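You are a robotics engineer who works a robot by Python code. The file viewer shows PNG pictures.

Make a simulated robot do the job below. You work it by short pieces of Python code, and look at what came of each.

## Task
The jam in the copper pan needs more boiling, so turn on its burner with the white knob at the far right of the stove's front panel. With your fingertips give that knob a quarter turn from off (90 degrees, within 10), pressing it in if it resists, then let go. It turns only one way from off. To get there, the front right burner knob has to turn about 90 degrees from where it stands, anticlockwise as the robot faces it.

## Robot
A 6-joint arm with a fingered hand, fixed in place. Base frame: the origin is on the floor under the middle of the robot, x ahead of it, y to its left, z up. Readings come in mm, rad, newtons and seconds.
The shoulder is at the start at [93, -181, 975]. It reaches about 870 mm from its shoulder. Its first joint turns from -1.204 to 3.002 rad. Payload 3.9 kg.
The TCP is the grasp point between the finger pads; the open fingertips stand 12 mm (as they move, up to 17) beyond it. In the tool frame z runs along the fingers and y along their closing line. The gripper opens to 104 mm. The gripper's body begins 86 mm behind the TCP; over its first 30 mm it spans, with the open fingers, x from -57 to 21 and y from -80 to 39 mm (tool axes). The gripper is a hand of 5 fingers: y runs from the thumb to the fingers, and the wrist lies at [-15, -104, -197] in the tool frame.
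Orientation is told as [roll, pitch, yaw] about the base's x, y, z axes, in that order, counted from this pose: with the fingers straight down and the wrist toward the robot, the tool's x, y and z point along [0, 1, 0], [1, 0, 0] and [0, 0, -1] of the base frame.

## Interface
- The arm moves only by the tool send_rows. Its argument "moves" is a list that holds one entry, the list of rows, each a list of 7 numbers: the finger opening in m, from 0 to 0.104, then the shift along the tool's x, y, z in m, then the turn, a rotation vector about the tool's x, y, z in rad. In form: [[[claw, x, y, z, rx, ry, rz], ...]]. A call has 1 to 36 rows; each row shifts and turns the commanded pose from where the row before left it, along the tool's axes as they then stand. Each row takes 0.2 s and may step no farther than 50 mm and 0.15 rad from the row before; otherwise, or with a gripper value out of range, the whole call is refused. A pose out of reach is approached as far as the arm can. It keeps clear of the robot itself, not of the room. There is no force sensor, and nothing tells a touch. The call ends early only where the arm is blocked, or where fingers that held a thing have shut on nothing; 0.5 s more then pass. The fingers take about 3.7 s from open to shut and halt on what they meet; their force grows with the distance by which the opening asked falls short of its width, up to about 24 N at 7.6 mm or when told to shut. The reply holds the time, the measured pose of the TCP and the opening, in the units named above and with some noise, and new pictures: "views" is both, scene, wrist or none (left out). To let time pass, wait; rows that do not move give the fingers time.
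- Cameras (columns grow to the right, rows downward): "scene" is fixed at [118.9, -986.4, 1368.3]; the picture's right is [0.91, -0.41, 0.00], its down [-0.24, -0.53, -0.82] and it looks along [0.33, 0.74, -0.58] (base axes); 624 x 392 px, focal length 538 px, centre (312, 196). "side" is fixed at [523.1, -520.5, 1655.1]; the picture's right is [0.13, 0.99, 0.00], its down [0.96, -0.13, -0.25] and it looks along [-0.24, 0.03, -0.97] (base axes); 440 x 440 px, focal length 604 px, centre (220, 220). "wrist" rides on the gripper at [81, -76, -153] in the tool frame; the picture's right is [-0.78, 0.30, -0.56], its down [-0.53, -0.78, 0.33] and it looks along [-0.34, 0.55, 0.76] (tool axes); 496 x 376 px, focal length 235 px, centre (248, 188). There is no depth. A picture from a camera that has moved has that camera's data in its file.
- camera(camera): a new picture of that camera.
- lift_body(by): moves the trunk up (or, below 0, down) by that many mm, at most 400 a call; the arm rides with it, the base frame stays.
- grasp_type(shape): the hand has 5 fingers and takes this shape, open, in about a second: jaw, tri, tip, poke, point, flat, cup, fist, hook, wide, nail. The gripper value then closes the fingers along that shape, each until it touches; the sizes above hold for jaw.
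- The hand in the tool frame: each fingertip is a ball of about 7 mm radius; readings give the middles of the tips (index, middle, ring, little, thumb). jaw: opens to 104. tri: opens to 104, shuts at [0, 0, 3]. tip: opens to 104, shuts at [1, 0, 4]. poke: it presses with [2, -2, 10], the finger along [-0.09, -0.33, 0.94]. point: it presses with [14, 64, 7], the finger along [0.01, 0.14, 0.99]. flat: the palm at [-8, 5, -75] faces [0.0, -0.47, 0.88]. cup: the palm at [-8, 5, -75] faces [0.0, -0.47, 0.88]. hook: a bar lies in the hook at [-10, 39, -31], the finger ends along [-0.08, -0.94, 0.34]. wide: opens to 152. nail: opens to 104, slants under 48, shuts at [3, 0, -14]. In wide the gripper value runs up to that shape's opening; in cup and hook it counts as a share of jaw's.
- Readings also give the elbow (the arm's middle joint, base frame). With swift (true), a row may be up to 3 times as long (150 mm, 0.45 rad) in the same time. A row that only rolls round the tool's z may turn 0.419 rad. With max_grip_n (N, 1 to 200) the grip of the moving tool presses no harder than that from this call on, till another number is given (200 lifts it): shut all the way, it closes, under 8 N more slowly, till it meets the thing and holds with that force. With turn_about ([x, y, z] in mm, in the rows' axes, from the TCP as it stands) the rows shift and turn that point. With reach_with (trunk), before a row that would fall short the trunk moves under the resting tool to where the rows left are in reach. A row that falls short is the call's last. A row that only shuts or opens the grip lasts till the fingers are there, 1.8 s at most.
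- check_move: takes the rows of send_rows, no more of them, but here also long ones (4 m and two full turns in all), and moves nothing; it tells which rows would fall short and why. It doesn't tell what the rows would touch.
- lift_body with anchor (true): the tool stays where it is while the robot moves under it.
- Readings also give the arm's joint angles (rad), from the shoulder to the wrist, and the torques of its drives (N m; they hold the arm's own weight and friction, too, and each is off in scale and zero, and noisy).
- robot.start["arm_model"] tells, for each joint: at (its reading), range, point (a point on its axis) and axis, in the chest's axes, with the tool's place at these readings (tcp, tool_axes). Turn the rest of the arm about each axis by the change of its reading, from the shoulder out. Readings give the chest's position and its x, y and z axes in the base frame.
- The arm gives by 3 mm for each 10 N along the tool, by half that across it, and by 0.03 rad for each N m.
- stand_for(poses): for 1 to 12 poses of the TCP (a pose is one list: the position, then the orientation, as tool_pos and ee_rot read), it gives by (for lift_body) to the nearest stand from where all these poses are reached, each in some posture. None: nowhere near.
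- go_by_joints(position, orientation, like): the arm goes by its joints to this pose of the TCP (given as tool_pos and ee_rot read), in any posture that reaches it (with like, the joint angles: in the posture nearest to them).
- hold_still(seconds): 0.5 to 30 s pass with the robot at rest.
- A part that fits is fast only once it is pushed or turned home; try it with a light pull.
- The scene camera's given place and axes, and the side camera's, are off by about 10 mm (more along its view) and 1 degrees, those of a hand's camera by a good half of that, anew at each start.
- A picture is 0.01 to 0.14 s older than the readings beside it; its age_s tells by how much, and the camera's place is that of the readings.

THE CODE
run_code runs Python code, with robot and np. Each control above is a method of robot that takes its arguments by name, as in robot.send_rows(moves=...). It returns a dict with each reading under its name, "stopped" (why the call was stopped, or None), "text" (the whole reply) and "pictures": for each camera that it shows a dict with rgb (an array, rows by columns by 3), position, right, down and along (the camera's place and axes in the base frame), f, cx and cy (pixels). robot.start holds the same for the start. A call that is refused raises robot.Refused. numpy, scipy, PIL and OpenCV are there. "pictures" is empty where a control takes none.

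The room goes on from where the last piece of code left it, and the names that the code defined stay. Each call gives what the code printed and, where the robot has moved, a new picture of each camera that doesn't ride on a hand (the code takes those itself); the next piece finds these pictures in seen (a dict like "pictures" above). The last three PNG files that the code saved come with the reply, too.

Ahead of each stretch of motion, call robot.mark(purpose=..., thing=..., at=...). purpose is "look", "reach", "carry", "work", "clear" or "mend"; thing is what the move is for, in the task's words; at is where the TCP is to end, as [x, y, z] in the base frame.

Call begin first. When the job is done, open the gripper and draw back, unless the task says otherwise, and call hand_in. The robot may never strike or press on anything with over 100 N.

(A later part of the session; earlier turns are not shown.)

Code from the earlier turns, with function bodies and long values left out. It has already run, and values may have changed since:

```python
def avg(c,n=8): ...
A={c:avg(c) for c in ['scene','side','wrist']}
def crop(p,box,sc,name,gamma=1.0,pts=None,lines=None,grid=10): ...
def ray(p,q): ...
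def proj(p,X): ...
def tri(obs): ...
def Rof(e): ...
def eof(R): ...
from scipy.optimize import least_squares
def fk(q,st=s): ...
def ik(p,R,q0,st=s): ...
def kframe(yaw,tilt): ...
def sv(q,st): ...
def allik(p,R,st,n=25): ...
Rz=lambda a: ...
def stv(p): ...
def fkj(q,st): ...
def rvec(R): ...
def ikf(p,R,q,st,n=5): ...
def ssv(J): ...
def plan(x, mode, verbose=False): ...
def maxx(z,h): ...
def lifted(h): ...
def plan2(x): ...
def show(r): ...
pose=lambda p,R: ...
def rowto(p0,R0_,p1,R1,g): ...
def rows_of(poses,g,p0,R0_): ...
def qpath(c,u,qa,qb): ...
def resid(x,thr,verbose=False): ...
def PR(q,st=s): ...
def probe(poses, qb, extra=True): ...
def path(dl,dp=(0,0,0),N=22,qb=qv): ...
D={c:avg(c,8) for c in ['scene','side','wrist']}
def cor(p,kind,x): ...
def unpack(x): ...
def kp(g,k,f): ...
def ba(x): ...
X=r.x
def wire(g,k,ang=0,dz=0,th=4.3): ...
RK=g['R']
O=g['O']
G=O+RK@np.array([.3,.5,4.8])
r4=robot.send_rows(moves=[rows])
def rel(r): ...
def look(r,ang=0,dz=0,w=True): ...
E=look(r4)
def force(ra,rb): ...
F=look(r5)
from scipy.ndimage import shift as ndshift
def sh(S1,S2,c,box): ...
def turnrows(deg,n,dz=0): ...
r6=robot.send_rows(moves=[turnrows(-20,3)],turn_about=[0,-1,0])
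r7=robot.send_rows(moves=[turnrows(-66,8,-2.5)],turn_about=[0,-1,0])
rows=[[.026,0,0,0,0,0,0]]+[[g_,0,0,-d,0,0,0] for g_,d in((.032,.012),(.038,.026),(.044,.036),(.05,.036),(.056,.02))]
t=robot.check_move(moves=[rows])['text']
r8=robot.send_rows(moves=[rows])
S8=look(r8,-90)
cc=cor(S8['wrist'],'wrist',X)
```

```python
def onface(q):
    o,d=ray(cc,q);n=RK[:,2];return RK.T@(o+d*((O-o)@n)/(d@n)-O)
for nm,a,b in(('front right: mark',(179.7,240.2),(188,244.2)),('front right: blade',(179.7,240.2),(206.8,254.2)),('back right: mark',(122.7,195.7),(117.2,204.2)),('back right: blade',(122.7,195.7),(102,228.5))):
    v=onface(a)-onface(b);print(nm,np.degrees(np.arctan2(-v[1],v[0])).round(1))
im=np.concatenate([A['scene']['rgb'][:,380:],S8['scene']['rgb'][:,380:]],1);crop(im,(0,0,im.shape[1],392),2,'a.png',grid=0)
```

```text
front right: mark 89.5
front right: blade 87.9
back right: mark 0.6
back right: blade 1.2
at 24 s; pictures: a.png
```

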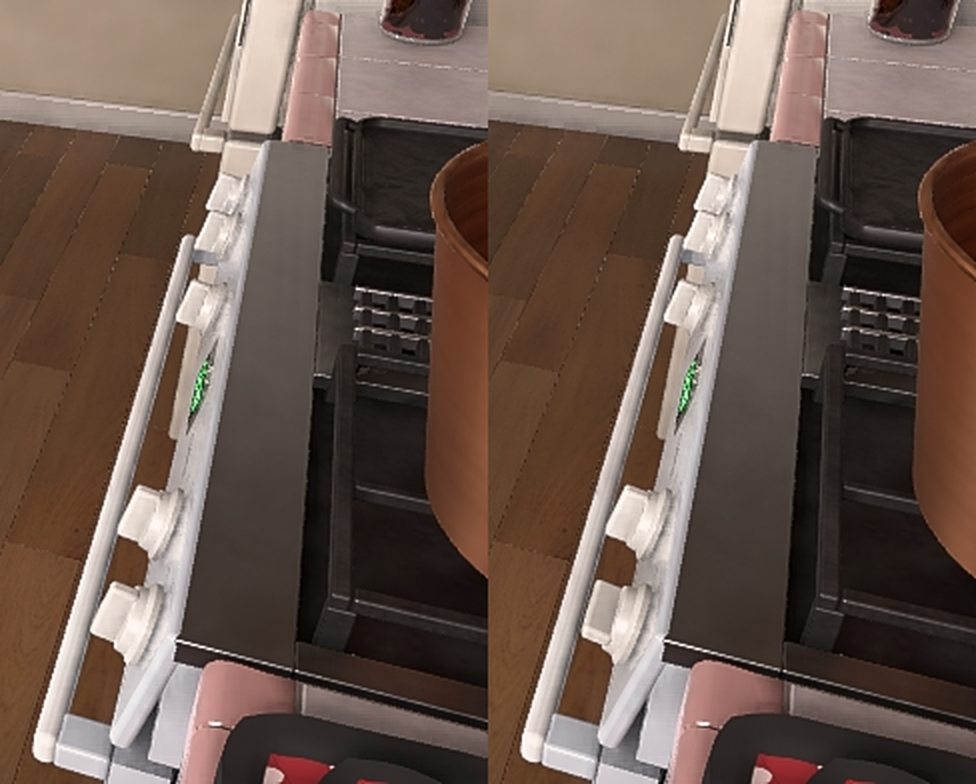

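Request:
hand_in()

```text
Handed in.
```

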